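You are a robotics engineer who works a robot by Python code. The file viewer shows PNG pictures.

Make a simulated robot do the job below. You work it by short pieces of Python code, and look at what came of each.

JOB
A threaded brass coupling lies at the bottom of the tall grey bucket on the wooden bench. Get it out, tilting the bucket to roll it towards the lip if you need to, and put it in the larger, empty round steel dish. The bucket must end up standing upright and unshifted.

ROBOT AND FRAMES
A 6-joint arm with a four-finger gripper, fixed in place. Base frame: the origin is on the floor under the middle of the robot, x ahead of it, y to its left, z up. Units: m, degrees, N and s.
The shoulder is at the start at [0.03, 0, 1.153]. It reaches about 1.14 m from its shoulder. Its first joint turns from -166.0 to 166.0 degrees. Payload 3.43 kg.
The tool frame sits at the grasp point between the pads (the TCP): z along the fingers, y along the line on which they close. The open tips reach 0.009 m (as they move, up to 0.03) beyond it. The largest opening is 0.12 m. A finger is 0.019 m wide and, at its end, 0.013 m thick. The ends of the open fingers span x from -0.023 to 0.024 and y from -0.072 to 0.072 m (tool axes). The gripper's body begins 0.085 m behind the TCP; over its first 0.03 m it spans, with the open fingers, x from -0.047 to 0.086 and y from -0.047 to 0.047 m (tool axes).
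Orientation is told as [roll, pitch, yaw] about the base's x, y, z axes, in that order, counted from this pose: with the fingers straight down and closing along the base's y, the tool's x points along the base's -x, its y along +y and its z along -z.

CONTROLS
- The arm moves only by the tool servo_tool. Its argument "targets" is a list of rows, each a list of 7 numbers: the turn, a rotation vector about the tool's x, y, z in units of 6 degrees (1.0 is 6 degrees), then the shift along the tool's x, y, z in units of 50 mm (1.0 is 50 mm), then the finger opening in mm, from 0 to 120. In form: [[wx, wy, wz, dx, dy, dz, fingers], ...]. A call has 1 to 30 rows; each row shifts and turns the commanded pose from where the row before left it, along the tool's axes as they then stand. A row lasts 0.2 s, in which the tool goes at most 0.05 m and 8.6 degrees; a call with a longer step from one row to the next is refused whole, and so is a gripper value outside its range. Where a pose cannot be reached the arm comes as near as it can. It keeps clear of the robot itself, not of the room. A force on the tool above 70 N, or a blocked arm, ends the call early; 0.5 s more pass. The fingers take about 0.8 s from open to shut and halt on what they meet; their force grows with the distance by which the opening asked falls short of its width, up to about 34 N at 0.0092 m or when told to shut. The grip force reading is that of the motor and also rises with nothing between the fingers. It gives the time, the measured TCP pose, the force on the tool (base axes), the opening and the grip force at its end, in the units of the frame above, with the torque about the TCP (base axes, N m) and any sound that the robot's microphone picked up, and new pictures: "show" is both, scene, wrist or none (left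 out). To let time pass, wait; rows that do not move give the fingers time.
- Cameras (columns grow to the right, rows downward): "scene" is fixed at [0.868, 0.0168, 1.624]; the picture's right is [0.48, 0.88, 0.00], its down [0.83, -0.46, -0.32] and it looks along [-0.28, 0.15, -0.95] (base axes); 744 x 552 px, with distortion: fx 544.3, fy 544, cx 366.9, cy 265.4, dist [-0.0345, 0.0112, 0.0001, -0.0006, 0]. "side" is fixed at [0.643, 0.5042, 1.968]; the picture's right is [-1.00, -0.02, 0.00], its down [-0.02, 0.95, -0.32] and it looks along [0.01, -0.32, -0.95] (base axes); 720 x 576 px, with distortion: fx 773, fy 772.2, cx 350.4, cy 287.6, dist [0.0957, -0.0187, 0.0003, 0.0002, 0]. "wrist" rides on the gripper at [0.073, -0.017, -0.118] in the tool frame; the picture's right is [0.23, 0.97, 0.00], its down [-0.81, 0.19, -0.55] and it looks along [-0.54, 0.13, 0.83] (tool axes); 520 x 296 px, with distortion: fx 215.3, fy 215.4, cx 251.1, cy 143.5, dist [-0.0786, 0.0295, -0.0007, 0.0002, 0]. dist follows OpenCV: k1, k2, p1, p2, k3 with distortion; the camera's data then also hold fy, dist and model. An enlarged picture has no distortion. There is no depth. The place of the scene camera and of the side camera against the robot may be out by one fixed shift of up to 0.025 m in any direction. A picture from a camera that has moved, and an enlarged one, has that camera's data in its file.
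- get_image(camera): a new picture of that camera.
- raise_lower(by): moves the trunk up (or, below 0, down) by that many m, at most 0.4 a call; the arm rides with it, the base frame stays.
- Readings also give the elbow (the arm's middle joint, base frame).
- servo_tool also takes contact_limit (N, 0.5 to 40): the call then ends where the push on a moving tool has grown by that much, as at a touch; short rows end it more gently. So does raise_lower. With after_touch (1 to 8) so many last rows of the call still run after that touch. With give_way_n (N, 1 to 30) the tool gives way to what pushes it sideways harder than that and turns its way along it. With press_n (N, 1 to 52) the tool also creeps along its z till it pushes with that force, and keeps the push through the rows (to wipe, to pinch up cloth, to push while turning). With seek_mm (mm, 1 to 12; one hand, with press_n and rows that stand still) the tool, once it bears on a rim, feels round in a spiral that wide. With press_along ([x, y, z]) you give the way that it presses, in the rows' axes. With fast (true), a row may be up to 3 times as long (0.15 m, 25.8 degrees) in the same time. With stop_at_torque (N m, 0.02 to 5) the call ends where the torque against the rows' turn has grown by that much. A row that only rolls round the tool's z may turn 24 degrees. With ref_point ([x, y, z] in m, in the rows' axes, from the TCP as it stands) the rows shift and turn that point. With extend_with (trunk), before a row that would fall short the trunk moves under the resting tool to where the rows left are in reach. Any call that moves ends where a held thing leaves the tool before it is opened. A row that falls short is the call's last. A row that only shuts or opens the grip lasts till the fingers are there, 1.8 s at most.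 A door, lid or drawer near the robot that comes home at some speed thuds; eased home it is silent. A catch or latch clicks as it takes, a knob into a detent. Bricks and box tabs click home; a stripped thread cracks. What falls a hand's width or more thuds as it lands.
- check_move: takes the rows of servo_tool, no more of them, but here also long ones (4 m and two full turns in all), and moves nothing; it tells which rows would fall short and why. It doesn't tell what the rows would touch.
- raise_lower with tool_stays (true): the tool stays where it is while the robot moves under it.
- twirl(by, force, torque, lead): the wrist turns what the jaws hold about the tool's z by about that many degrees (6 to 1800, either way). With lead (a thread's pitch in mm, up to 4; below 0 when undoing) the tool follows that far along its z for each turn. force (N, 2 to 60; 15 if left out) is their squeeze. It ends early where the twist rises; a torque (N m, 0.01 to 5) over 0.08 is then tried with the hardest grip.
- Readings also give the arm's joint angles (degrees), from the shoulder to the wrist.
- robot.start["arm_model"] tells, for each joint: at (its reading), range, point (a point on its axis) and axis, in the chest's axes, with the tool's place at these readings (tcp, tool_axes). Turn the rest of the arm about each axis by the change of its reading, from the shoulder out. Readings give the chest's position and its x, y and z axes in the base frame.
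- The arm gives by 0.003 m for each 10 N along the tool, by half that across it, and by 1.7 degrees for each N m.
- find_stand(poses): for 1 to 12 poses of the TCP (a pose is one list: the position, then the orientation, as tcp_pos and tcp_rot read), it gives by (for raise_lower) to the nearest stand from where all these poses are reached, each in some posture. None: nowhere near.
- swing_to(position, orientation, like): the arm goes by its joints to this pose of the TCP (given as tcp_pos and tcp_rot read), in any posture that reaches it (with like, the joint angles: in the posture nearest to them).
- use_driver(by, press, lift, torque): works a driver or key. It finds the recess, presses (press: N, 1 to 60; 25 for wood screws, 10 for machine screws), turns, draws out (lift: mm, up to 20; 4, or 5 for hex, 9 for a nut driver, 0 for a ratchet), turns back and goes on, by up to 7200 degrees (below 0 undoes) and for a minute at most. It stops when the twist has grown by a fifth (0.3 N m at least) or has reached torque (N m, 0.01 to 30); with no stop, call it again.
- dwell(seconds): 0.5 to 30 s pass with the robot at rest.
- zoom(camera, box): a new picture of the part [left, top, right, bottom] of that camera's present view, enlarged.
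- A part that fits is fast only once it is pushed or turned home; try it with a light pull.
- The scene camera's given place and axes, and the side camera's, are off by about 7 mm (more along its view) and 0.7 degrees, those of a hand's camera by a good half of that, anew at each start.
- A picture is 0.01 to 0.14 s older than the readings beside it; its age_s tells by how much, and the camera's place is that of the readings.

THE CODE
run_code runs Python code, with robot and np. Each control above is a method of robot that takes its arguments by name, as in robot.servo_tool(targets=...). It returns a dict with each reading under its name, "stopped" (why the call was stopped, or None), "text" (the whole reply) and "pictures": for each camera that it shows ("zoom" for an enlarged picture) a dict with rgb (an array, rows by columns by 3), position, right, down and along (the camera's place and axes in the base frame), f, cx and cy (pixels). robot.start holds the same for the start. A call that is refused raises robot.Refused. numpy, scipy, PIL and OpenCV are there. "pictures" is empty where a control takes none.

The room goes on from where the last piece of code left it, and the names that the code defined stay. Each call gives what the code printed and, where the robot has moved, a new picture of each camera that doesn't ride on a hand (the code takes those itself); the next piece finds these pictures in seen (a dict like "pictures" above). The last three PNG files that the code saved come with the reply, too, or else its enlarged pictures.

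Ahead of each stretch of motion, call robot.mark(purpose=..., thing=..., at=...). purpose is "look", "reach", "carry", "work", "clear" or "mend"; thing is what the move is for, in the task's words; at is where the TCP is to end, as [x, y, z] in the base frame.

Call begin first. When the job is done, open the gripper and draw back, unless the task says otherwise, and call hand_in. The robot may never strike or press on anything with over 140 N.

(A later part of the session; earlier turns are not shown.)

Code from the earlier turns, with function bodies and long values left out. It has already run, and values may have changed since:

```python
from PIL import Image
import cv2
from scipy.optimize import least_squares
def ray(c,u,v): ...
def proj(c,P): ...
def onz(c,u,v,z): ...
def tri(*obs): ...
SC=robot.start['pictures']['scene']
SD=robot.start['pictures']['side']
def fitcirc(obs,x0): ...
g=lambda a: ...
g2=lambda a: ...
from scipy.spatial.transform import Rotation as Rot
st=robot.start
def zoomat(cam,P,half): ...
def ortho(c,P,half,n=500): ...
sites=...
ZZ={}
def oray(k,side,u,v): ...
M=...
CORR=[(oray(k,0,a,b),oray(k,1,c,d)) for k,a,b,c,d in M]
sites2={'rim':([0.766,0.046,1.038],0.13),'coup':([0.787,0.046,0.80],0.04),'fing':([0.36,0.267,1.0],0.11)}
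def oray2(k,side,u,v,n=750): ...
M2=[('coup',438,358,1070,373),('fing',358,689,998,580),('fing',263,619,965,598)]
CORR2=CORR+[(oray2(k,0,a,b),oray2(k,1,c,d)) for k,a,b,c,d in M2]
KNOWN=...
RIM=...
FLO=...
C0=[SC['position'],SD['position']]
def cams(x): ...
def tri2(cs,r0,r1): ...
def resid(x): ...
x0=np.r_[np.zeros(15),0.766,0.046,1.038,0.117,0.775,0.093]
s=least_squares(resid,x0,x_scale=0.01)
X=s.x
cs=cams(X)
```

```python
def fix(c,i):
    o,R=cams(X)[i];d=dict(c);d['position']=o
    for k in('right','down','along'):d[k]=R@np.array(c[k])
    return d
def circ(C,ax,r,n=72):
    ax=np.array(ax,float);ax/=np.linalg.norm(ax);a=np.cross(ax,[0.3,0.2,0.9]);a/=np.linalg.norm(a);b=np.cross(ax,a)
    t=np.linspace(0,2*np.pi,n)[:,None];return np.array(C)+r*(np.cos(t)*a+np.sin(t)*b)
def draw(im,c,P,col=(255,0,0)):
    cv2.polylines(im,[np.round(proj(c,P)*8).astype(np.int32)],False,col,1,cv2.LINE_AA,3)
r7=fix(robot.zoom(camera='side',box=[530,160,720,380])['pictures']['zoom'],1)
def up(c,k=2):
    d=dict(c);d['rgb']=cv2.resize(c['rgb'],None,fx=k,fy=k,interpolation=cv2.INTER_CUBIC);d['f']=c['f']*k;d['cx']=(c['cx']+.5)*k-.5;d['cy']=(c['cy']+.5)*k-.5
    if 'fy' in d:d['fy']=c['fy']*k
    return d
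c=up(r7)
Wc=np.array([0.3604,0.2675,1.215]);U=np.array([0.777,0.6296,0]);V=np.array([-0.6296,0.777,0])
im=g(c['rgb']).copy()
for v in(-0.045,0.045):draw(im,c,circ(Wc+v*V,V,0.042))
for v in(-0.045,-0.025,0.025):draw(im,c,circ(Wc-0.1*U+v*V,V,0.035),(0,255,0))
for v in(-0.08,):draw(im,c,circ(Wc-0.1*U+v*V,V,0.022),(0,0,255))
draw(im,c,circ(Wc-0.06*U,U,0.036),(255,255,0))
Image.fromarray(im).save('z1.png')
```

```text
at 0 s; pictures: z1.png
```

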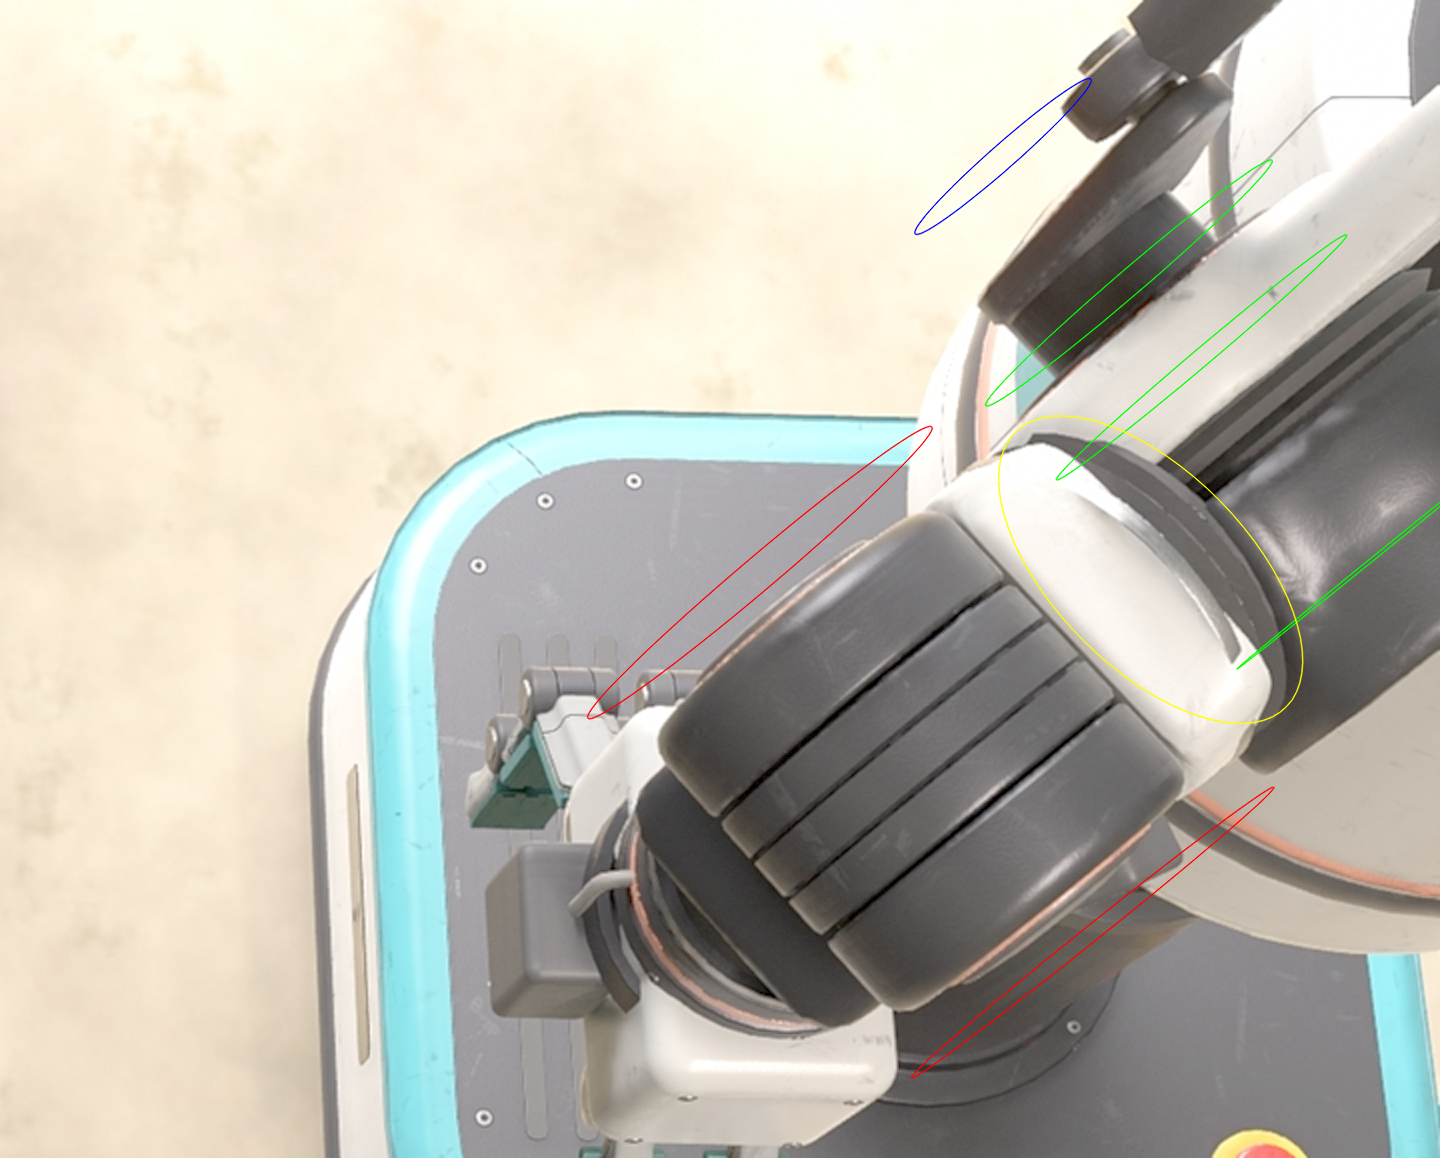

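```python
T0=np.array(st['tcp_pos'])
for a,b,c_,d in[(401,432,955,222),(510,484,988,189),(401,547,955,333),(521,324,1066,438)]:
    print(tri2(cs,oray2('fing',0,a,b),oray2('fing',1,c_,d))-T0)
r8=fix(robot.zoom(camera='side',box=[560,270,690,390])['pictures']['zoom'],1)
c=up(r8);im=g(c['rgb']).copy()
WR=st['pictures']['wrist']
def boxlines(C,a,b,d):
    S=[(-1,-1,-1),(1,-1,-1),(1,1,-1),(-1,1,-1),(-1,-1,-1),(-1,-1,1),(1,-1,1),(1,-1,-1),(1,-1,1),(1,1,1),(1,1,-1),(1,1,1),(-1,1,1),(-1,1,-1),(-1,1,1),(-1,-1,1)]
    return np.array([C+i*a+j*b+k*d for i,j,k in S])
draw(im,c,boxlines(WR['position']-0.012*WR['along'],0.015*WR['right'],0.015*WR['down'],0.012*WR['along']))
Image.fromarray(im).save('z1.png')
```

```text
[ 0.0472 -0.0147  0.0962]
[ 0.0459 -0.0148  0.1261]
[0.0469 0.015  0.0959]
[-0.0284  0.0037  0.0138]
at 0 s; pictures: z1.png
```

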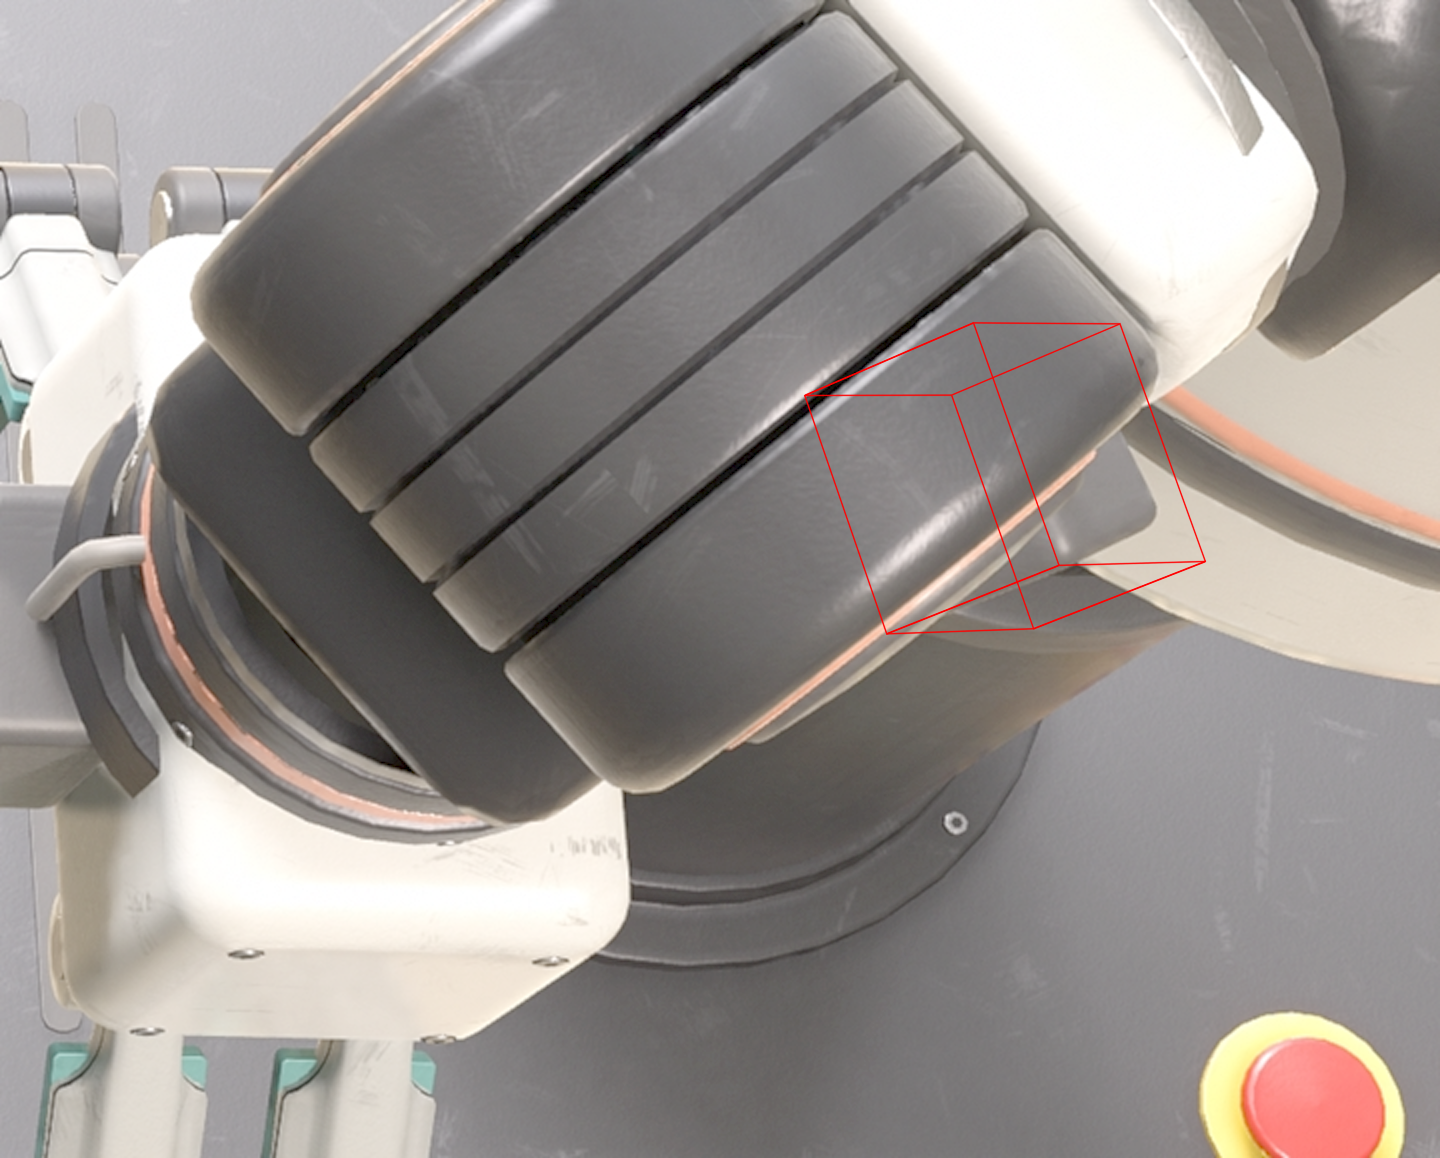

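```python
from scipy.interpolate import PchipInterpolator, CubicSpline
R0=np.diag([-1.,1,-1])
def RR(rpy): return Rot.from_euler('xyz',rpy,degrees=True).as_matrix()@R0
last=st
def rows_from(poses,start=None):
    p=np.array(last['tcp_pos']) if start is None else np.array(start[0]);R=RR(last['tcp_rot'] if start is None else start[1]);rows=[]
    for q,rpy,f in poses:
        Rn=RR(rpy);w=np.degrees(Rot.from_matrix(R.T@Rn).as_rotvec())/6;d=R.T@(np.array(q)-p)/0.05
        rows.append([float(x) for x in(*w,*d,f)]);p=np.array(q);R=Rn
    return rows
def bez(ctrl,n,ease=True):
    ctrl=np.array(ctrl,float);t=np.linspace(0,1,400)[:,None];from math import comb
    m=len(ctrl)-1;P=sum(comb(m,i)*t**i*(1-t)**(m-i)*ctrl[i] for i in range(m+1))
    L=np.r_[0,np.cumsum(np.linalg.norm(np.diff(P,axis=0),axis=1))]
    v=np.minimum(1,np.minimum(np.arange(n)+.7,n-np.arange(n)-.3)/2.7) if ease else np.ones(n)
    s_=np.cumsum(v)/v.sum()
    return np.stack([np.interp(s_*L[-1],L,P[:,i]) for i in range(3)],1),s_
def rep(r): print({k:r[k] for k in('stopped','time_s','tcp_pos','tcp_rot','contact_force','moment','gripper_width','finger_force','joint angles','elbow','chest position') if k in r})
P,s_=bez([T0,[0.50,0.20,1.07],[0.66,0.09,1.13],[0.762,0.052,1.115],[0.764,0.051,1.065]],15)
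poses=[(p,[0,4*a,0],120-48*min(1,a*1.3)) for p,a in zip(P,s_)]
for p in P:print(p,np.linalg.norm(p[:2]-X[15:17]).round(3))
rows1=rows_from(poses);print(np.linalg.norm(np.array(rows1)[:,3:6],axis=1))
print(robot.check_move(targets=rows1)['text'])
print(robot.check_move(targets=rows_from(poses+[([0.77,0.05,0.775],[0,5,0],72),([0.765,0.05,1.09],[0,5,0],72),([0.70,0.29,1.09],[0,5,0],72),([0.70,0.29,0.78],[0,5,0],72)]))['text'])
```

```text
[0.3682 0.2637 0.9774] 0.436
[0.3871 0.2542 0.9901] 0.415
[0.4176 0.2382 1.009 ] 0.38
[0.4484 0.2213 1.0266] 0.345
[0.4797 0.2038 1.0428] 0.309
[0.5113 0.1858 1.0575] 0.273
[0.5435 0.1674 1.0707] 0.236
[0.5761 0.1488 1.0823] 0.198
[0.6092 0.1301 1.0919] 0.16
[0.643  0.1113 1.0991] 0.122
[0.6774 0.0928 1.1032] 0.083
[0.7123 0.0748 1.1024] 0.044
[0.7463 0.0586 1.0921] 0.009
[0.762  0.0518 1.0749] 0.014
[0.764 0.051 1.065] 0.016
[0.2037 0.4948 0.7858 0.7858 0.7858 0.7858 0.7858 0.7858 0.7857 0.7857 0.7855 0.785  0.7811 0.4854 0.2026]
every row is in reach
every row is in reach
at 0 s; pictures: scene, side
```

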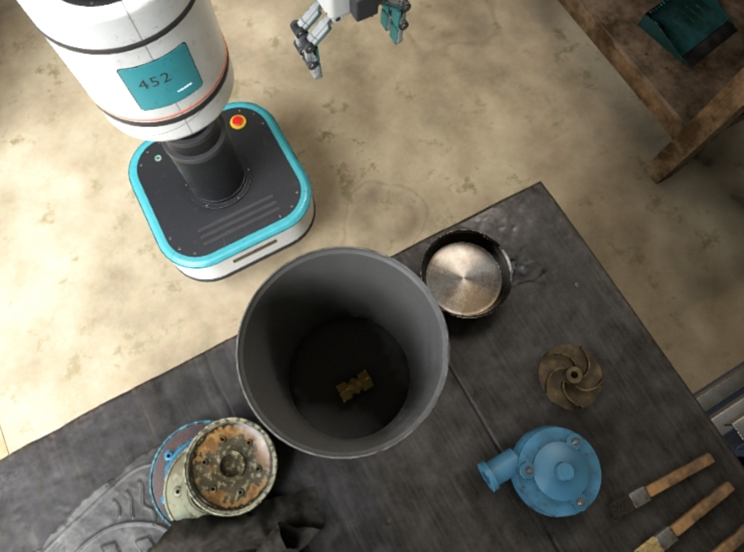

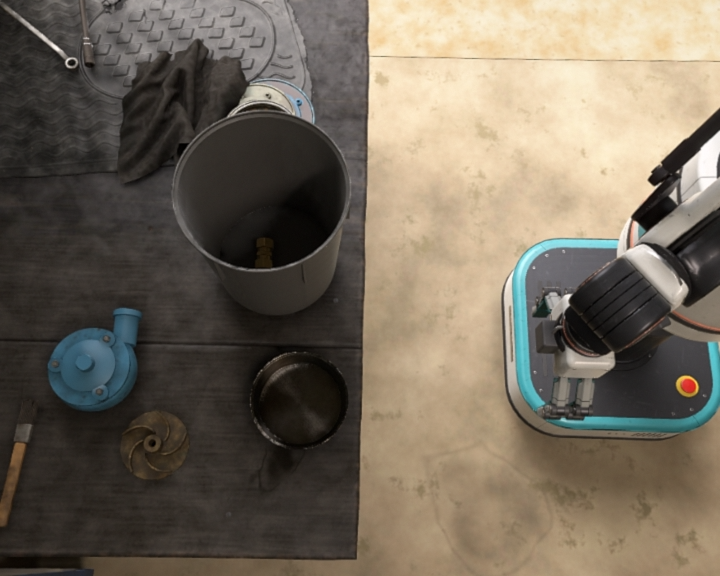

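```python
robot.mark(purpose='reach',thing='threaded brass coupling',at=[0.770,0.050,0.777])
last=robot.servo_tool(targets=rows1,show='wrist');rep(last)
A1=last
W1=robot.get_image(camera='wrist')['pictures']['wrist']
s1=robot.zoom(camera='side',box=[130,0,430,300])['pictures']['zoom']
s2=robot.zoom(camera='scene',box=[200,130,500,480])['pictures']['zoom']
Image.fromarray(g(up(W1)['rgb'])).save('w.png');Image.fromarray(g2(up(s1)['rgb'])).save('z1.png');Image.fromarray(g2(up(s2)['rgb'])).save('z2.png')
```

```text
{'stopped': None, 'time_s': 4.1, 'tcp_pos': [0.7622, 0.0512, 1.0677], 'tcp_rot': [0.0, 3.7, -0.3], 'contact_force': [0.3, 0.3, 0.2], 'moment': [-0.03, -0.01, 0.0], 'gripper_width': 0.0719, 'finger_force': 0.1, 'joint angles': [-3.9, 43.8, 0.0, 111.3, 0.3, 93.5, 4.1], 'elbow': [0.3182, 0.0176, 1.4547], 'chest position': [0.005, 0.0011, 1.1524]}
at 4 s; pictures: scene, side, w.png, z1.png, z2.png
```

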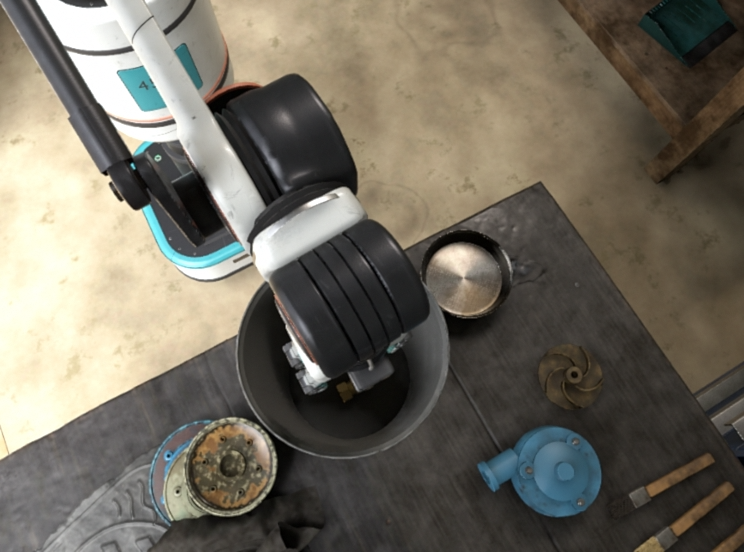

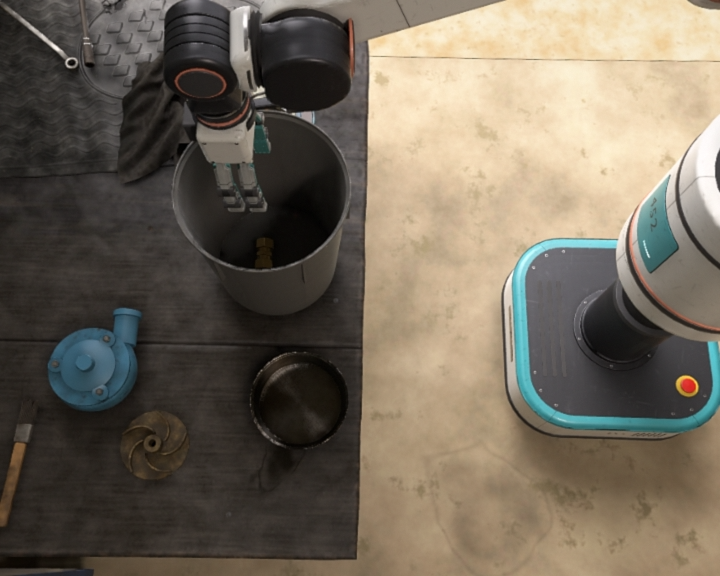

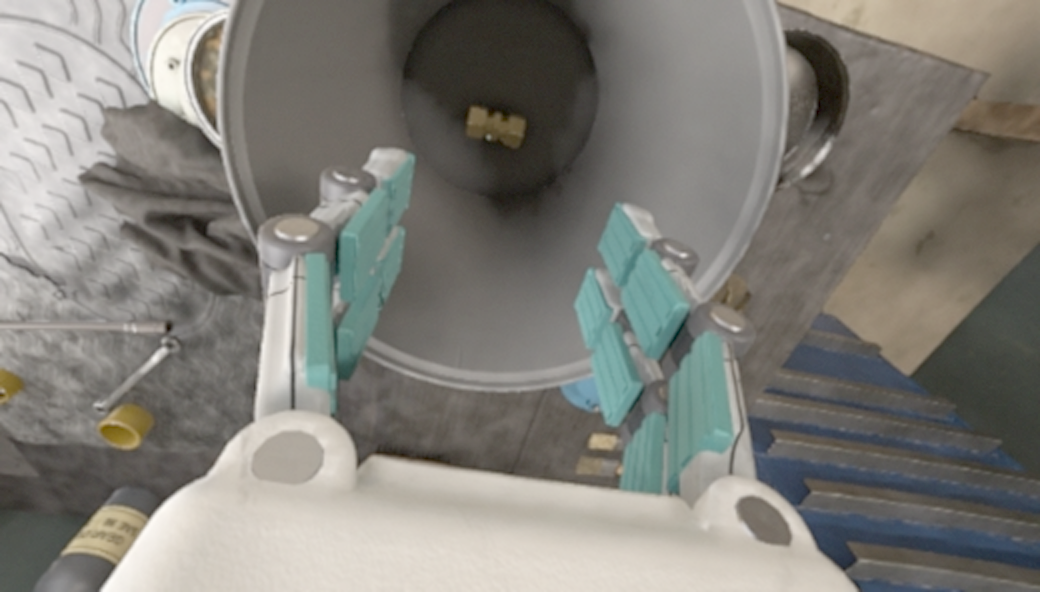

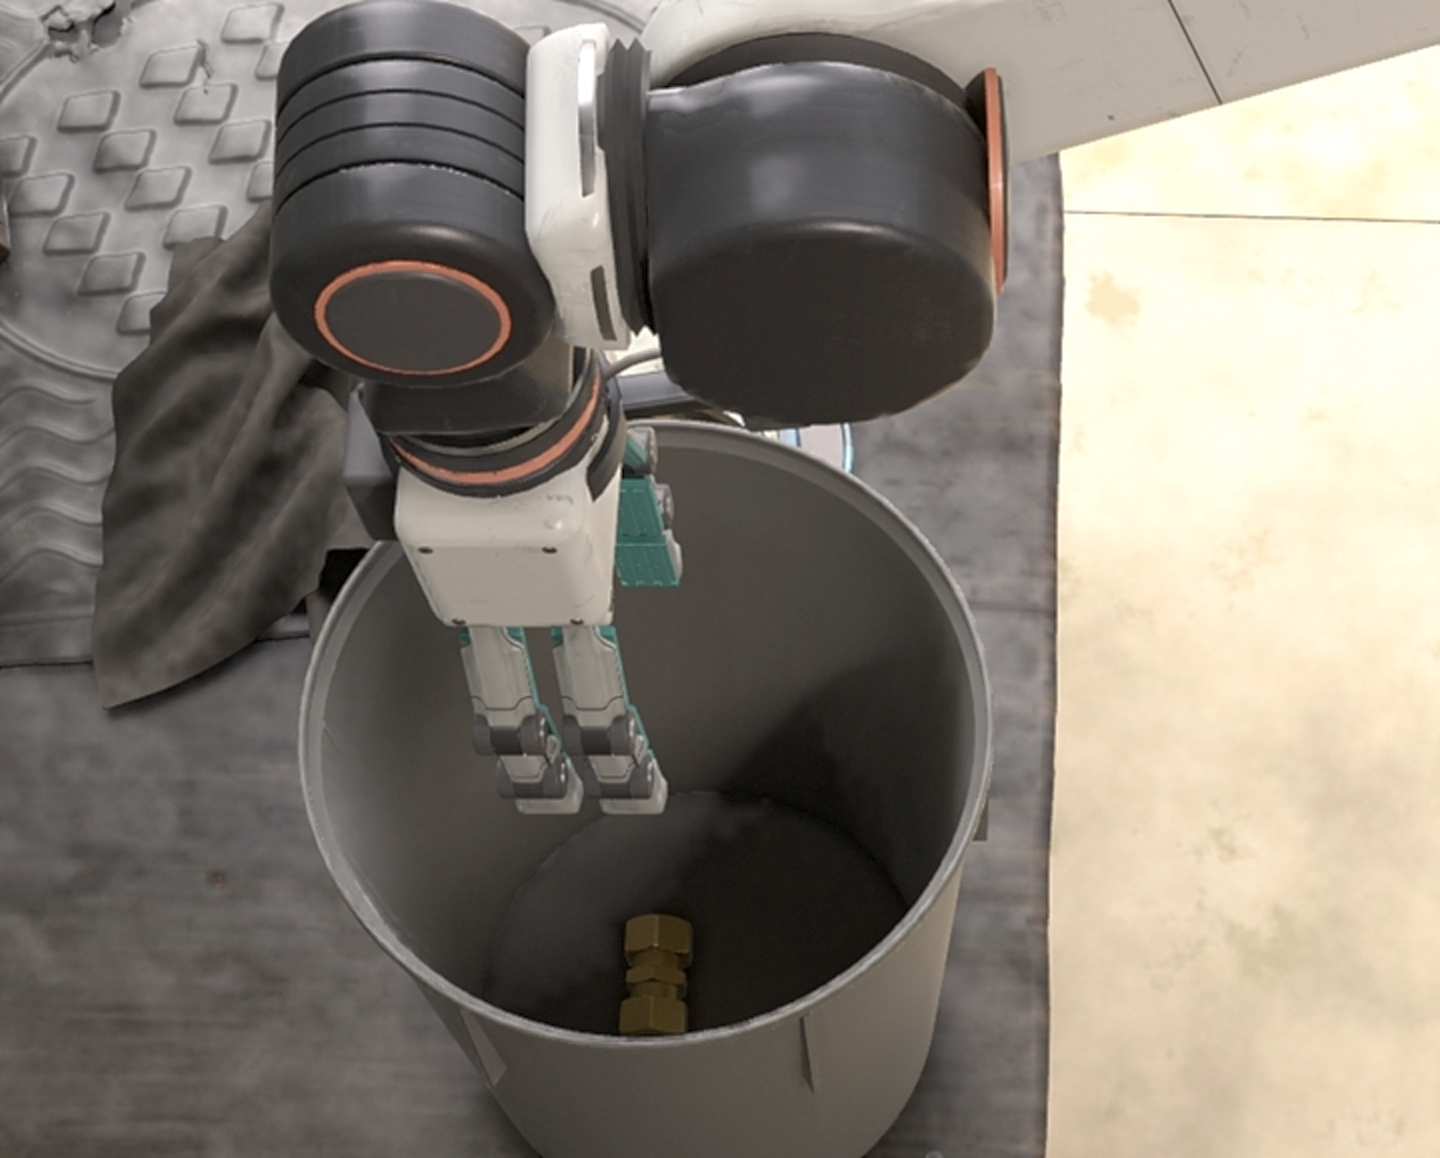

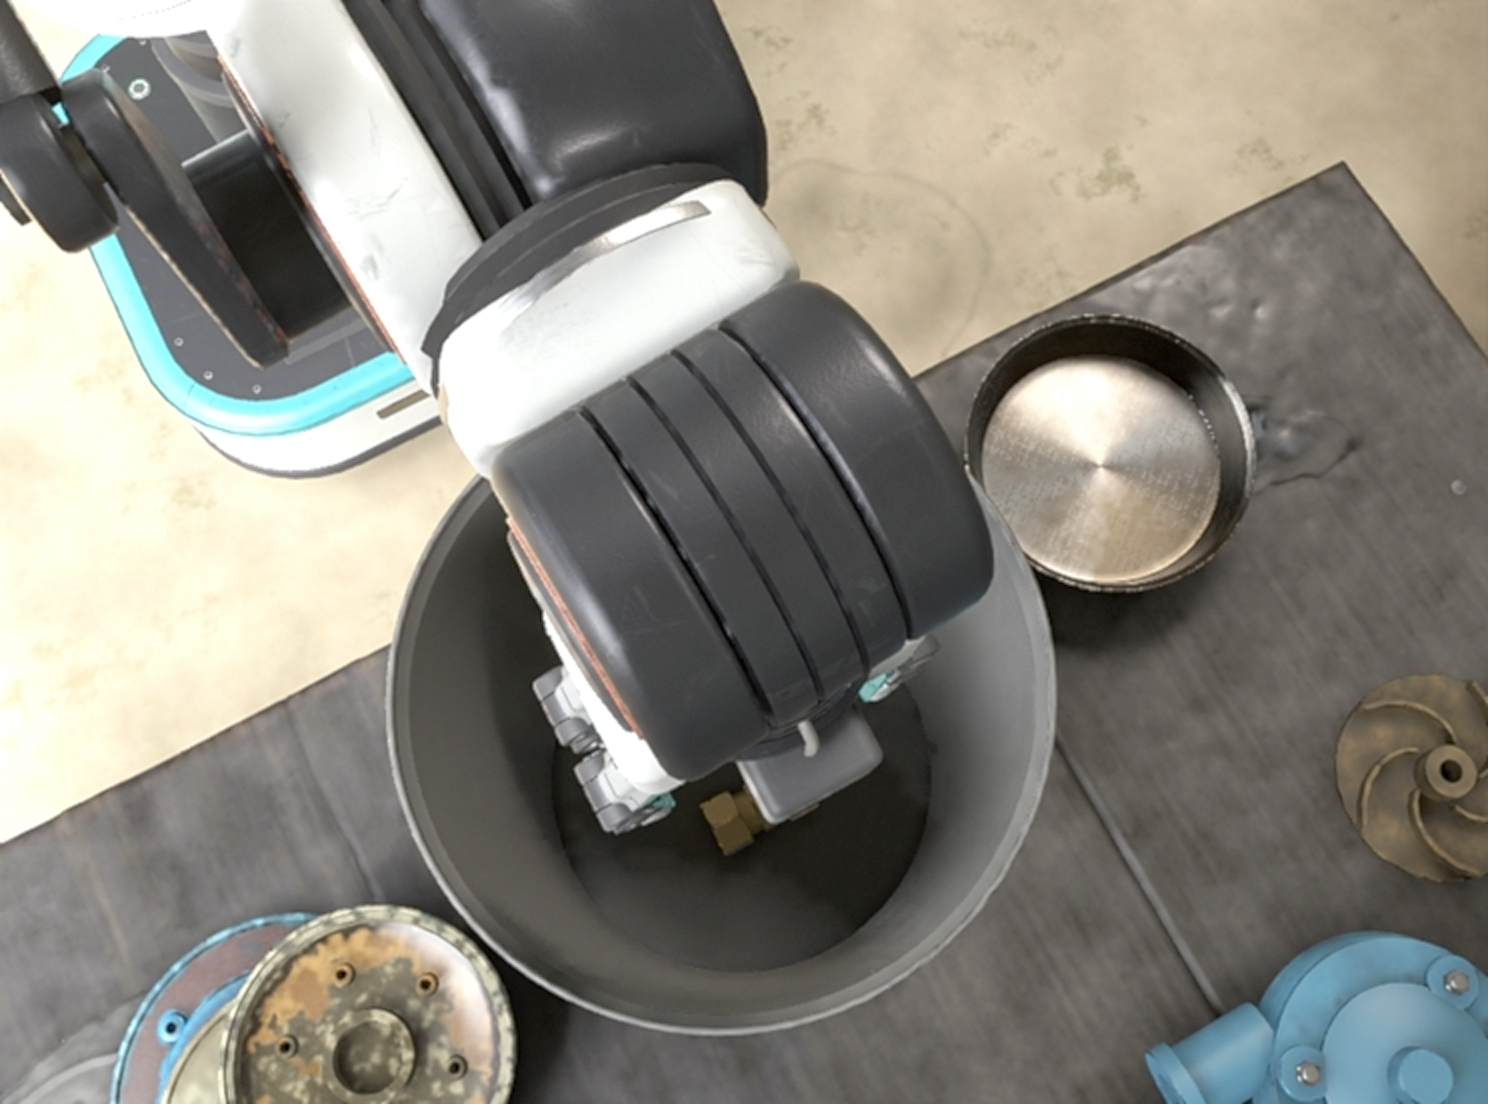

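```python
def frame(r):
    T=np.array(r['tcp_pos']);R=RR(r['tcp_rot']);Wc=T-0.243*R[:,2]
    a=np.radians(-r['joint angles'][0]);return T,R,Wc,np.array([np.cos(a),np.sin(a),0]),np.array([-np.sin(a),np.cos(a),0])
def overlay(c,r,tipz=0.026):
    T,R,Wc,U,V=frame(r);im=g(c['rgb']).copy()
    for v in(-0.033,0.033):draw(im,c,circ(Wc+v*V,V,0.034))
    for v in(-0.037,0.037):draw(im,c,circ(Wc+v*V,V,0.0235))
    for v in(-0.037,-0.01,0.037):draw(im,c,circ(Wc-0.1*U+v*V,V,0.042),(0,255,0))
    for v in(-0.062,):draw(im,c,circ(Wc-0.1*U+v*V,V,0.022),(0,0,255))
    draw(im,c,circ(Wc-0.148*U,U,0.028),(255,255,0))
    h=r['gripper_width']/2
    for sy in(-1,1):
        for xa,xb in((-0.0235,-0.0045),(0.0045,0.0235)):
            draw(im,c,T+np.array([[xa,sy*h,tipz-0.025],[xa,sy*h,tipz],[xb,sy*h,tipz],[xb,sy*h,tipz-0.025]])@R.T,(255,0,255))
    draw(im,c,T+boxlines(np.array([-0.038,0,-0.111]),np.array([0.009,0,0]),np.array([0,0.015,0]),np.array([0,0,0.015]))@R.T,(255,0,255))
    draw(im,c,circ(X[15:18],[0,0,1],X[18]),(0,255,255));draw(im,c,circ([X[15],X[16],X[19]],[0,0,1],X[20]),(0,255,255))
    return im
s3=robot.zoom(camera='scene',box=[90,50,470,420])['pictures']['zoom']
Image.fromarray(overlay(up(fix(s1,1)),last)).save('z1.png')
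Image.fromarray(overlay(up(fix(s3,0)),last)).save('z2.png')
wz=robot.zoom(camera='wrist',box=[100,0,410,220])['pictures']['zoom']
c=up(wz,3);im=g(c['rgb']).copy()
draw(im,c,circ(X[15:18],[0,0,1],X[18],200),(0,255,255));draw(im,c,circ([X[15],X[16],X[19]],[0,0,1],X[20]),(0,255,255))
draw(im,c,boxlines(np.array([0.7681,0.0498,0.7565]),np.array([0.013,0,0]),np.array([0,0.026,0]),np.array([0,0,0.007])))
T,R,Wc,U,V=frame(last)
for sy in(-1,1):
    for xa,xb in((-0.0235,-0.0045),(0.0045,0.0235)):
        draw(im,c,T+np.array([[xa,sy*.036,0],[xa,sy*.036,.026],[xb,sy*.036,.026],[xb,sy*.036,0]])@R.T,(255,0,255))
Image.fromarray(im).save('w.png');print(robot.get_image(camera='wrist')['text'])
```

```text
taken
at 4 s; pictures: z1.png, z2.png, w.png
```

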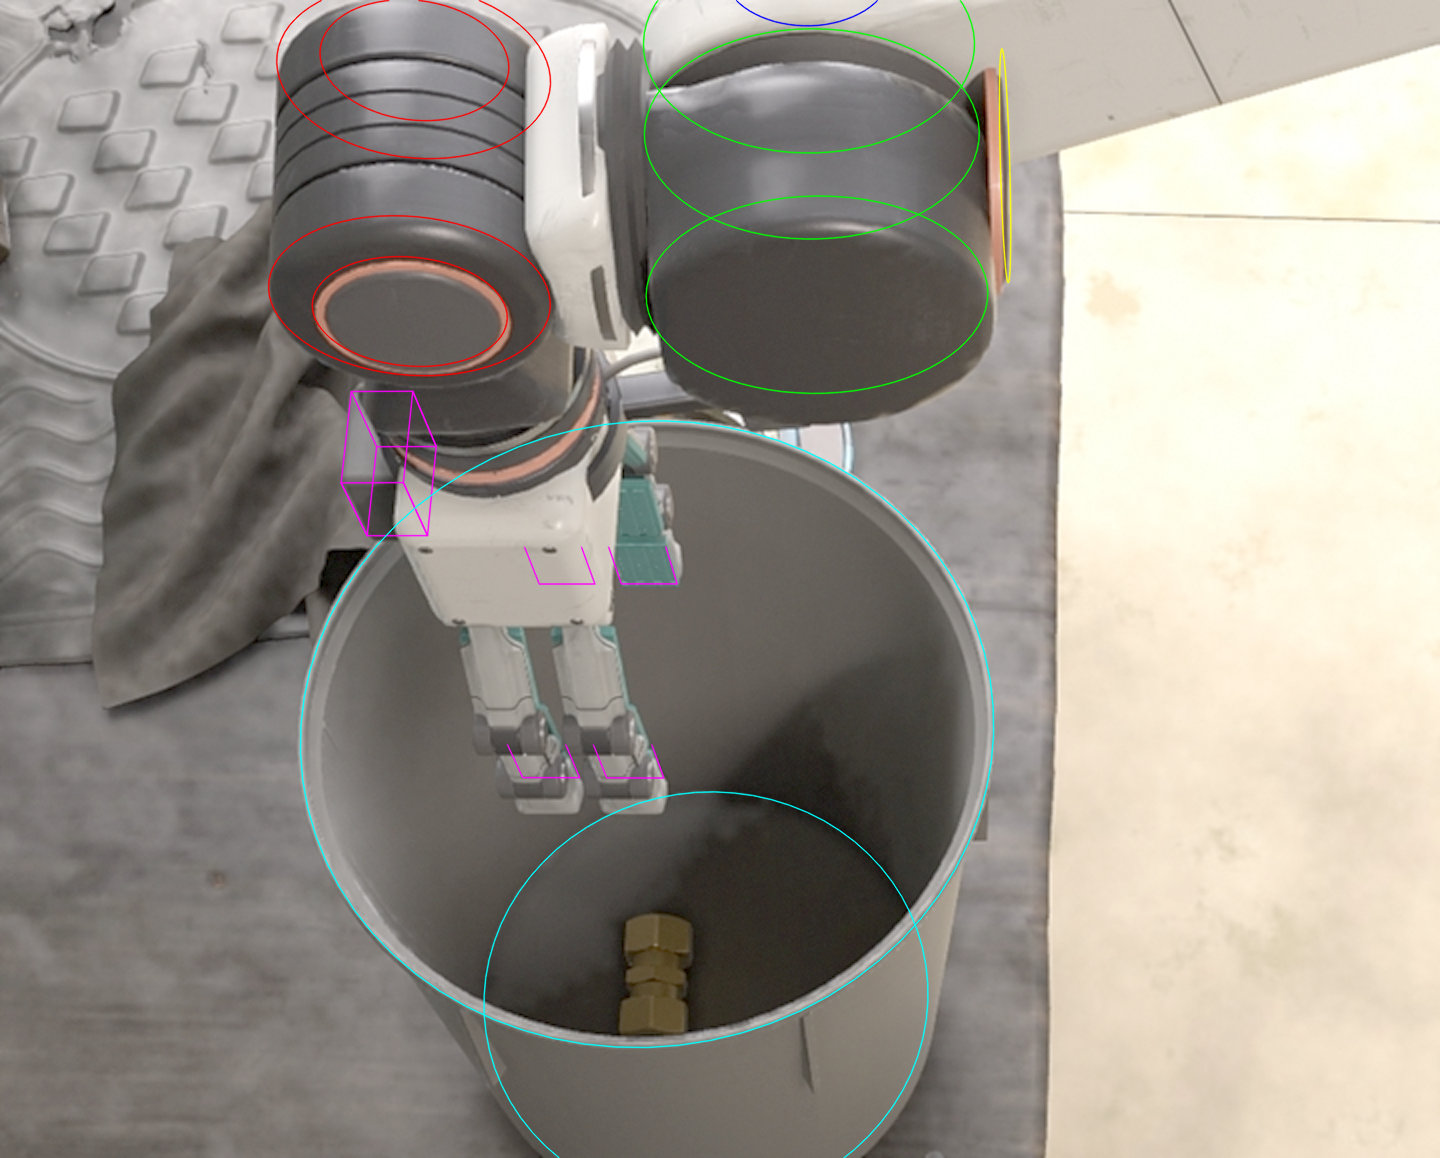

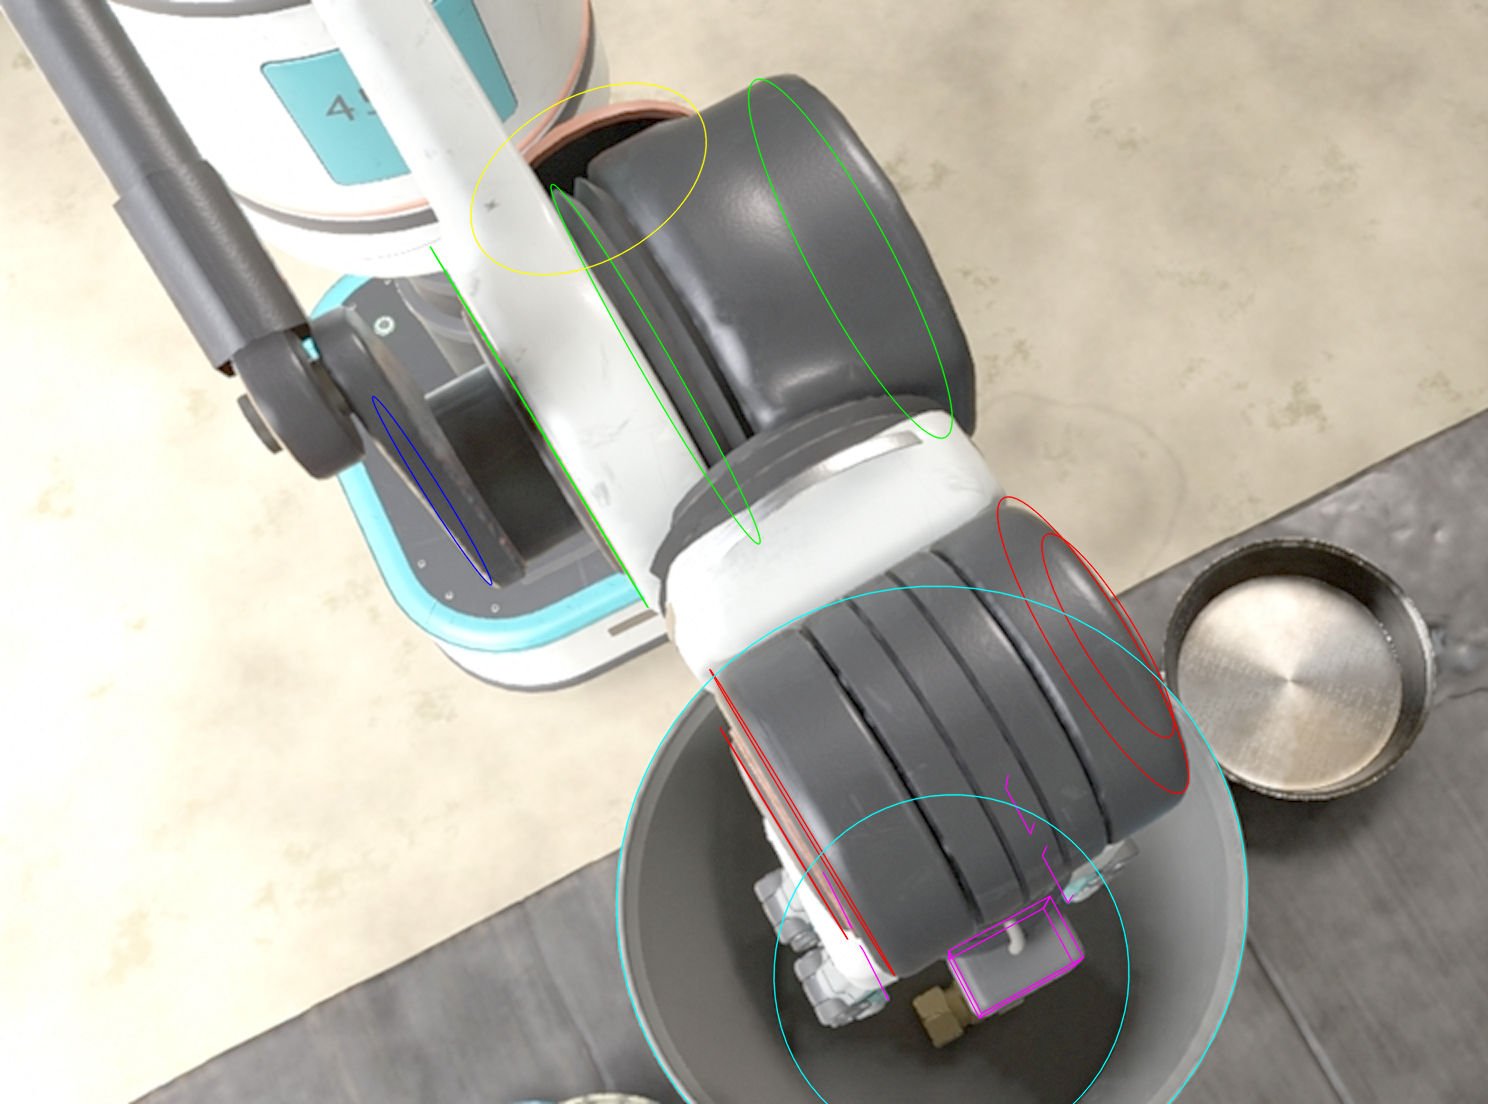

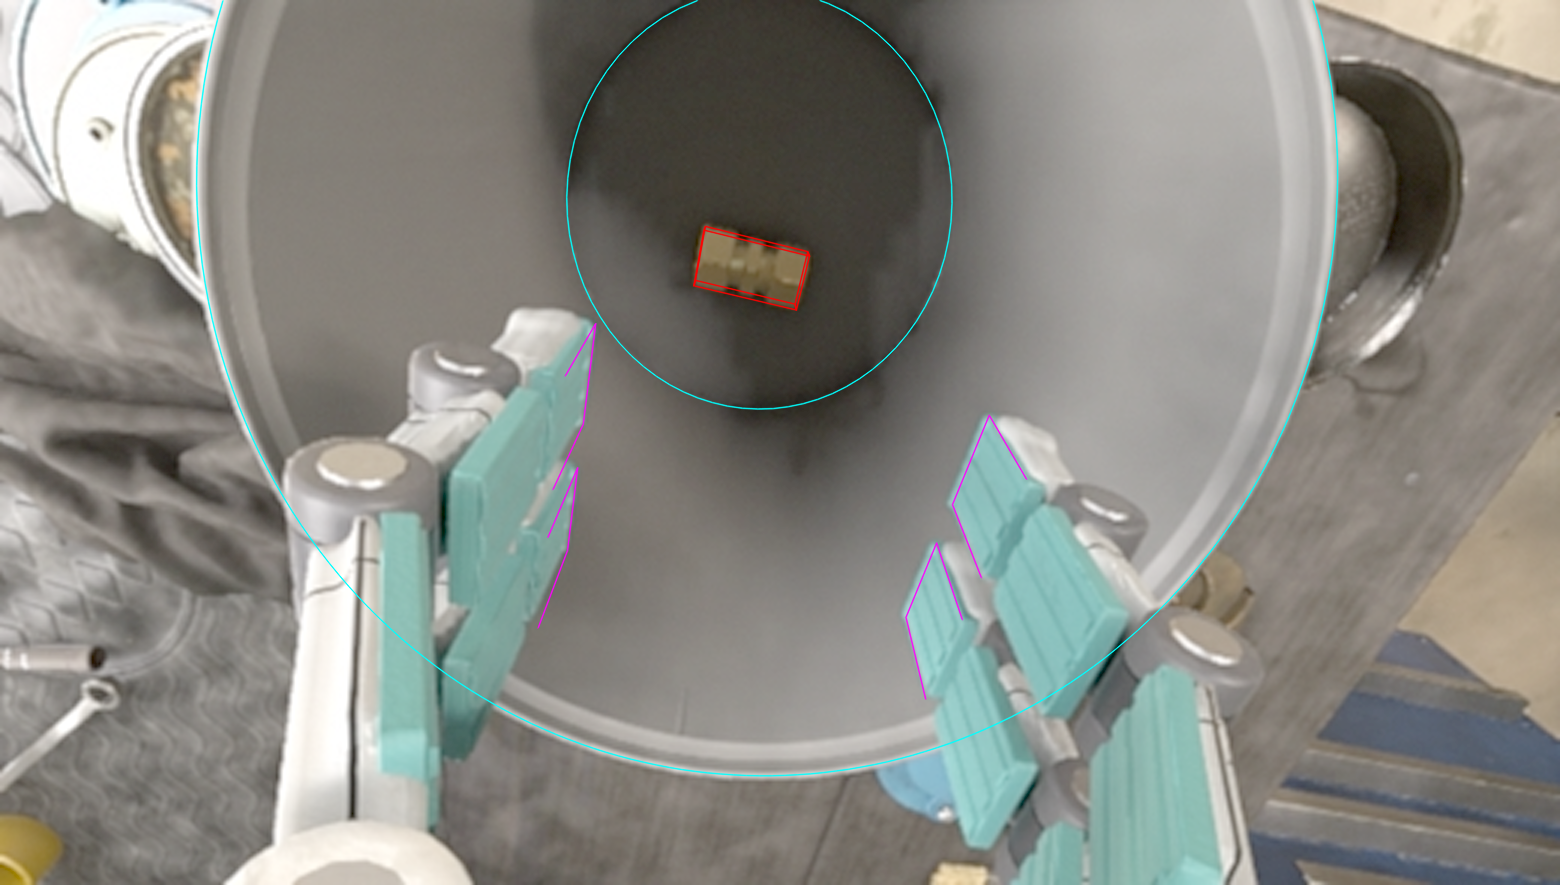

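```python
BC=X[15:17].copy();ZT=1.011;ZF=0.744
def bdist(P):
    r=np.linalg.norm(P[:,:2]-BC,axis=1);z=P[:,2]
    rin=0.094+(0.110-0.094)*np.clip((z-ZF)/(ZT-ZF),0,1)
    dr=np.maximum(rin-r,r-0.12)
    return np.where(z<=ZT,np.maximum(rin-r,z-ZT),np.hypot(np.maximum(dr,0),z-ZT))
def cyl(C,ax,r,a,b,n=8): return np.vstack([circ(C+t*np.array(ax),ax,r,60) for t in np.linspace(a,b,n)])
def bx(lo,hi): return np.array(np.meshgrid(*[np.linspace(a,b,4) for a,b in zip(lo,hi)])).reshape(3,-1).T
def parts(T,rpy,trunk=0):
    R=RR(rpy);Wc=T-0.243*R[:,2];S=np.array([0.033,0,1.153+trunk])
    U=Wc-S;U[2]=0;U/=np.linalg.norm(U);V=np.cross([0,0,1],U);Pv=Wc-0.1*U
    d=np.linalg.norm(Pv-S);el=np.arccos((.384**2+d*d-.416**2)/(2*.384*d))+np.arcsin((S[2]-Pv[2])/d)
    F=-U*np.cos(el)+np.array([0,0,np.sin(el)])
    return dict(w=cyl(Wc,V,.035,-.037,.037),piv=cyl(Pv,V,.043,-.037,.044),cap=cyl(Wc,U,.027,-.148,-.14,2),
      fore=np.vstack([cyl(Pv+t*F,V,.043,-.037,-.012,3) for t in np.linspace(0,.1,11)]),crank=cyl(Pv,V,.023,-.063,-.037),
      neck=cyl(Wc,R[:,2],.036,0,.1),body=T+np.vstack([bx([-.03,-.047,-.15],[.03,.047,-.085]),bx([-.047,-.015,-.127],[-.03,.015,-.095])])@R.T,
      cam=T+bx([.06,-.04,-.145],[.10,.0,-.11])@R.T,fing=T+bx([-.026,-.06,-.085],[.026,.06,.029])@R.T),np.degrees(el)
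CO=np.array([0.7681,0.0498,0.7575])
def grasp(rpy,depth=0.0225): return CO-RR(rpy)[:,2]*depth
for trunk in(0,0.15):
  for roll in (0,-1,1):
    for p in(6,8,9,10,11,12):
        T=grasp([roll,p,0]);pp,el=parts(T,[roll,p,0],trunk)
        print(trunk,roll,p,T,round(el),{k:round(bdist(v).min()*1000) for k,v in pp.items()})
```

```text
0 0 6 [0.7705 0.0498 0.7799] 45 {'w': 19, 'piv': 7, 'cap': 6, 'fore': 1, 'crank': 11, 'neck': 27, 'body': 20, 'cam': 26, 'fing': 18}
0 0 8 [0.7712 0.0498 0.7798] 43 {'w': 10, 'piv': 15, 'cap': 14, 'fore': 4, 'crank': 17, 'neck': 18, 'body': 15, 'cam': 31, 'fing': 16}
0 0 9 [0.7716 0.0498 0.7797] 43 {'w': 6, 'piv': 19, 'cap': 18, 'fore': 6, 'crank': 20, 'neck': 13, 'body': 12, 'cam': 33, 'fing': 14}
0 0 10 [0.772  0.0498 0.7797] 42 {'w': 2, 'piv': 23, 'cap': 23, 'fore': 8, 'crank': 22, 'neck': 9, 'body': 10, 'cam': 35, 'fing': 13}
0 0 11 [0.7724 0.0498 0.7796] 41 {'w': -2, 'piv': 27, 'cap': 27, 'fore': 10, 'crank': 25, 'neck': 4, 'body': 7, 'cam': 37, 'fing': 12}
0 0 12 [0.7728 0.0498 0.7795] 41 {'w': -5, 'piv': 31, 'cap': 31, 'fore': 11, 'crank': 27, 'neck': 0, 'body': 5, 'cam': 40, 'fing': 10}
0 -1 6 [0.7705 0.0502 0.7799] 45 {'w': 20, 'piv': 6, 'cap': 7, 'fore': 1, 'crank': 14, 'neck': 27, 'body': 19, 'cam': 28, 'fing': 17}
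0 -1 8 [0.7712 0.0502 0.7798] 43 {'w': 11, 'piv': 14, 'cap': 16, 'fore': 6, 'crank': 20, 'neck': 18, 'body': 14, 'cam': 32, 'fing': 14}
0 -1 9 [0.7716 0.0502 0.7797] 43 {'w': 7, 'piv': 18, 'cap': 20, 'fore': 8, 'crank': 23, 'neck': 13, 'body': 12, 'cam': 34, 'fing': 13}
0 -1 10 [0.772  0.0502 0.7797] 42 {'w': 3, 'piv': 22, 'cap': 24, 'fore': 10, 'crank': 26, 'neck': 8, 'body': 9, 'cam': 37, 'fing': 12}
0 -1 11 [0.7724 0.0502 0.7796] 41 {'w': -1, 'piv': 26, 'cap': 28, 'fore': 11, 'crank': 28, 'neck': 4, 'body': 7, 'cam': 39, 'fing': 10}
0 -1 12 [0.7728 0.0502 0.7795] 41 {'w': -5, 'piv': 30, 'cap': 32, 'fore': 13, 'crank': 31, 'neck': -1, 'body': 4, 'cam': 41, 'fing': 9}
0 1 6 [0.7705 0.0494 0.7799] 45 {'w': 17, 'piv': 6, 'cap': 4, 'fore': 0, 'crank': 8, 'neck': 27, 'body': 19, 'cam': 25, 'fing': 17}
0 1 8 [0.7712 0.0494 0.7798] 43 {'w': 9, 'piv': 13, 'cap': 13, 'fore': 3, 'crank': 14, 'neck': 18, 'body': 14, 'cam': 29, 'fing': 14}
0 1 9 [0.7716 0.0494 0.7797] 43 {'w': 5, 'piv': 17, 'cap': 17, 'fore': 5, 'crank': 16, 'neck': 13, 'body': 12, 'cam': 32, 'fing': 13}
0 1 10 [0.772  0.0494 0.7797] 42 {'w': 0, 'piv': 21, 'cap': 21, 'fore': 7, 'crank': 19, 'neck': 8, 'body': 9, 'cam': 34, 'fing': 12}
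0 1 11 [0.7724 0.0494 0.7796] 41 {'w': -3, 'piv': 24, 'cap': 25, 'fore': 8, 'crank': 21, 'neck': 4, 'body': 7, 'cam': 36, 'fing': 10}
0 1 12 [0.7728 0.0494 0.7795] 41 {'w': -6, 'piv': 28, 'cap': 29, 'fore': 10, 'crank': 24, 'neck': -1, 'body': 4, 'cam': 38, 'fing': 9}
0.15 0 6 [0.7705 0.0498 0.7799] 50 {'w': 19, 'piv': 7, 'cap': 6, 'fore': 3, 'crank': 11, 'neck': 27, 'body': 20, 'cam': 26, 'fing': 18}
0.15 0 8 [0.7712 0.0498 0.7798] 48 {'w': 10, 'piv': 15, 'cap': 14, 'fore': 7, 'crank': 17, 'neck': 18, 'body': 15, 'cam': 31, 'fing': 16}
0.15 0 9 [0.7716 0.0498 0.7797] 47 {'w': 6, 'piv': 19, 'cap': 18, 'fore': 9, 'crank': 20, 'neck': 13, 'body': 12, 'cam': 33, 'fing': 14}
0.15 0 10 [0.772  0.0498 0.7797] 46 {'w': 2, 'piv': 23, 'cap': 23, 'fore': 11, 'crank': 22, 'neck': 9, 'body': 10, 'cam': 35, 'fing': 13}
0.15 0 11 [0.7724 0.0498 0.7796] 45 {'w': -2, 'piv': 27, 'cap': 27, 'fore': 13, 'crank': 25, 'neck': 4, 'body': 7, 'cam': 37, 'fing': 12}
0.15 0 12 [0.7728 0.0498 0.7795] 44 {'w': -5, 'piv': 31, 'cap': 31, 'fore': 14, 'crank': 27, 'neck': 0, 'body': 5, 'cam': 40, 'fing': 10}
0.15 -1 6 [0.7705 0.0502 0.7799] 50 {'w': 20, 'piv': 6, 'cap': 7, 'fore': 4, 'crank': 14, 'neck': 27, 'body': 19, 'cam': 28, 'fing': 17}
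0.15 -1 8 [0.7712 0.0502 0.7798] 48 {'w': 11, 'piv': 14, 'cap': 16, 'fore': 8, 'crank': 20, 'neck': 18, 'body': 14, 'cam': 32, 'fing': 14}
0.15 -1 9 [0.7716 0.0502 0.7797] 47 {'w': 7, 'piv': 18, 'cap': 20, 'fore': 10, 'crank': 23, 'neck': 13, 'body': 12, 'cam': 34, 'fing': 13}
0.15 -1 10 [0.772  0.0502 0.7797] 46 {'w': 3, 'piv': 22, 'cap': 24, 'fore': 13, 'crank': 26, 'neck': 8, 'body': 9, 'cam': 37, 'fing': 12}
0.15 -1 11 [0.7724 0.0502 0.7796] 45 {'w': -1, 'piv': 26, 'cap': 28, 'fore': 14, 'crank': 28, 'neck': 4, 'body': 7, 'cam': 39, 'fing': 10}
0.15 -1 12 [0.7728 0.0502 0.7795] 44 {'w': -5, 'piv': 30, 'cap': 32, 'fore': 15, 'crank': 31, 'neck': -1, 'body': 4, 'cam': 41, 'fing': 9}
0.15 1 6 [0.7705 0.0494 0.7799] 50 {'w': 17, 'piv': 6, 'cap': 4, 'fore': 1, 'crank': 8, 'neck': 27, 'body': 19, 'cam': 25, 'fing': 17}
0.15 1 8 [0.7712 0.0494 0.7798] 48 {'w': 9, 'piv': 13, 'cap': 13, 'fore': 6, 'crank': 14, 'neck': 18, 'body': 14, 'cam': 29, 'fing': 14}
0.15 1 9 [0.7716 0.0494 0.7797] 47 {'w': 5, 'piv': 17, 'cap': 17, 'fore': 8, 'crank': 16, 'neck': 13, 'body': 12, 'cam': 32, 'fing': 13}
0.15 1 10 [0.772  0.0494 0.7797] 46 {'w': 0, 'piv': 21, 'cap': 21, 'fore': 9, 'crank': 19, 'neck': 8, 'body': 9, 'cam': 34, 'fing': 12}
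0.15 1 11 [0.7724 0.0494 0.7796] 45 {'w': -3, 'piv': 24, 'cap': 25, 'fore': 11, 'crank': 21, 'neck': 4, 'body': 7, 'cam': 36, 'fing': 10}
0.15 1 12 [0.7728 0.0494 0.7795] 44 {'w': -6, 'piv': 28, 'cap': 29, 'fore': 13, 'crank': 24, 'neck': -1, 'body': 4, 'cam': 38, 'fing': 9}
at 4 s; pictures: none, as the robot has not moved
```

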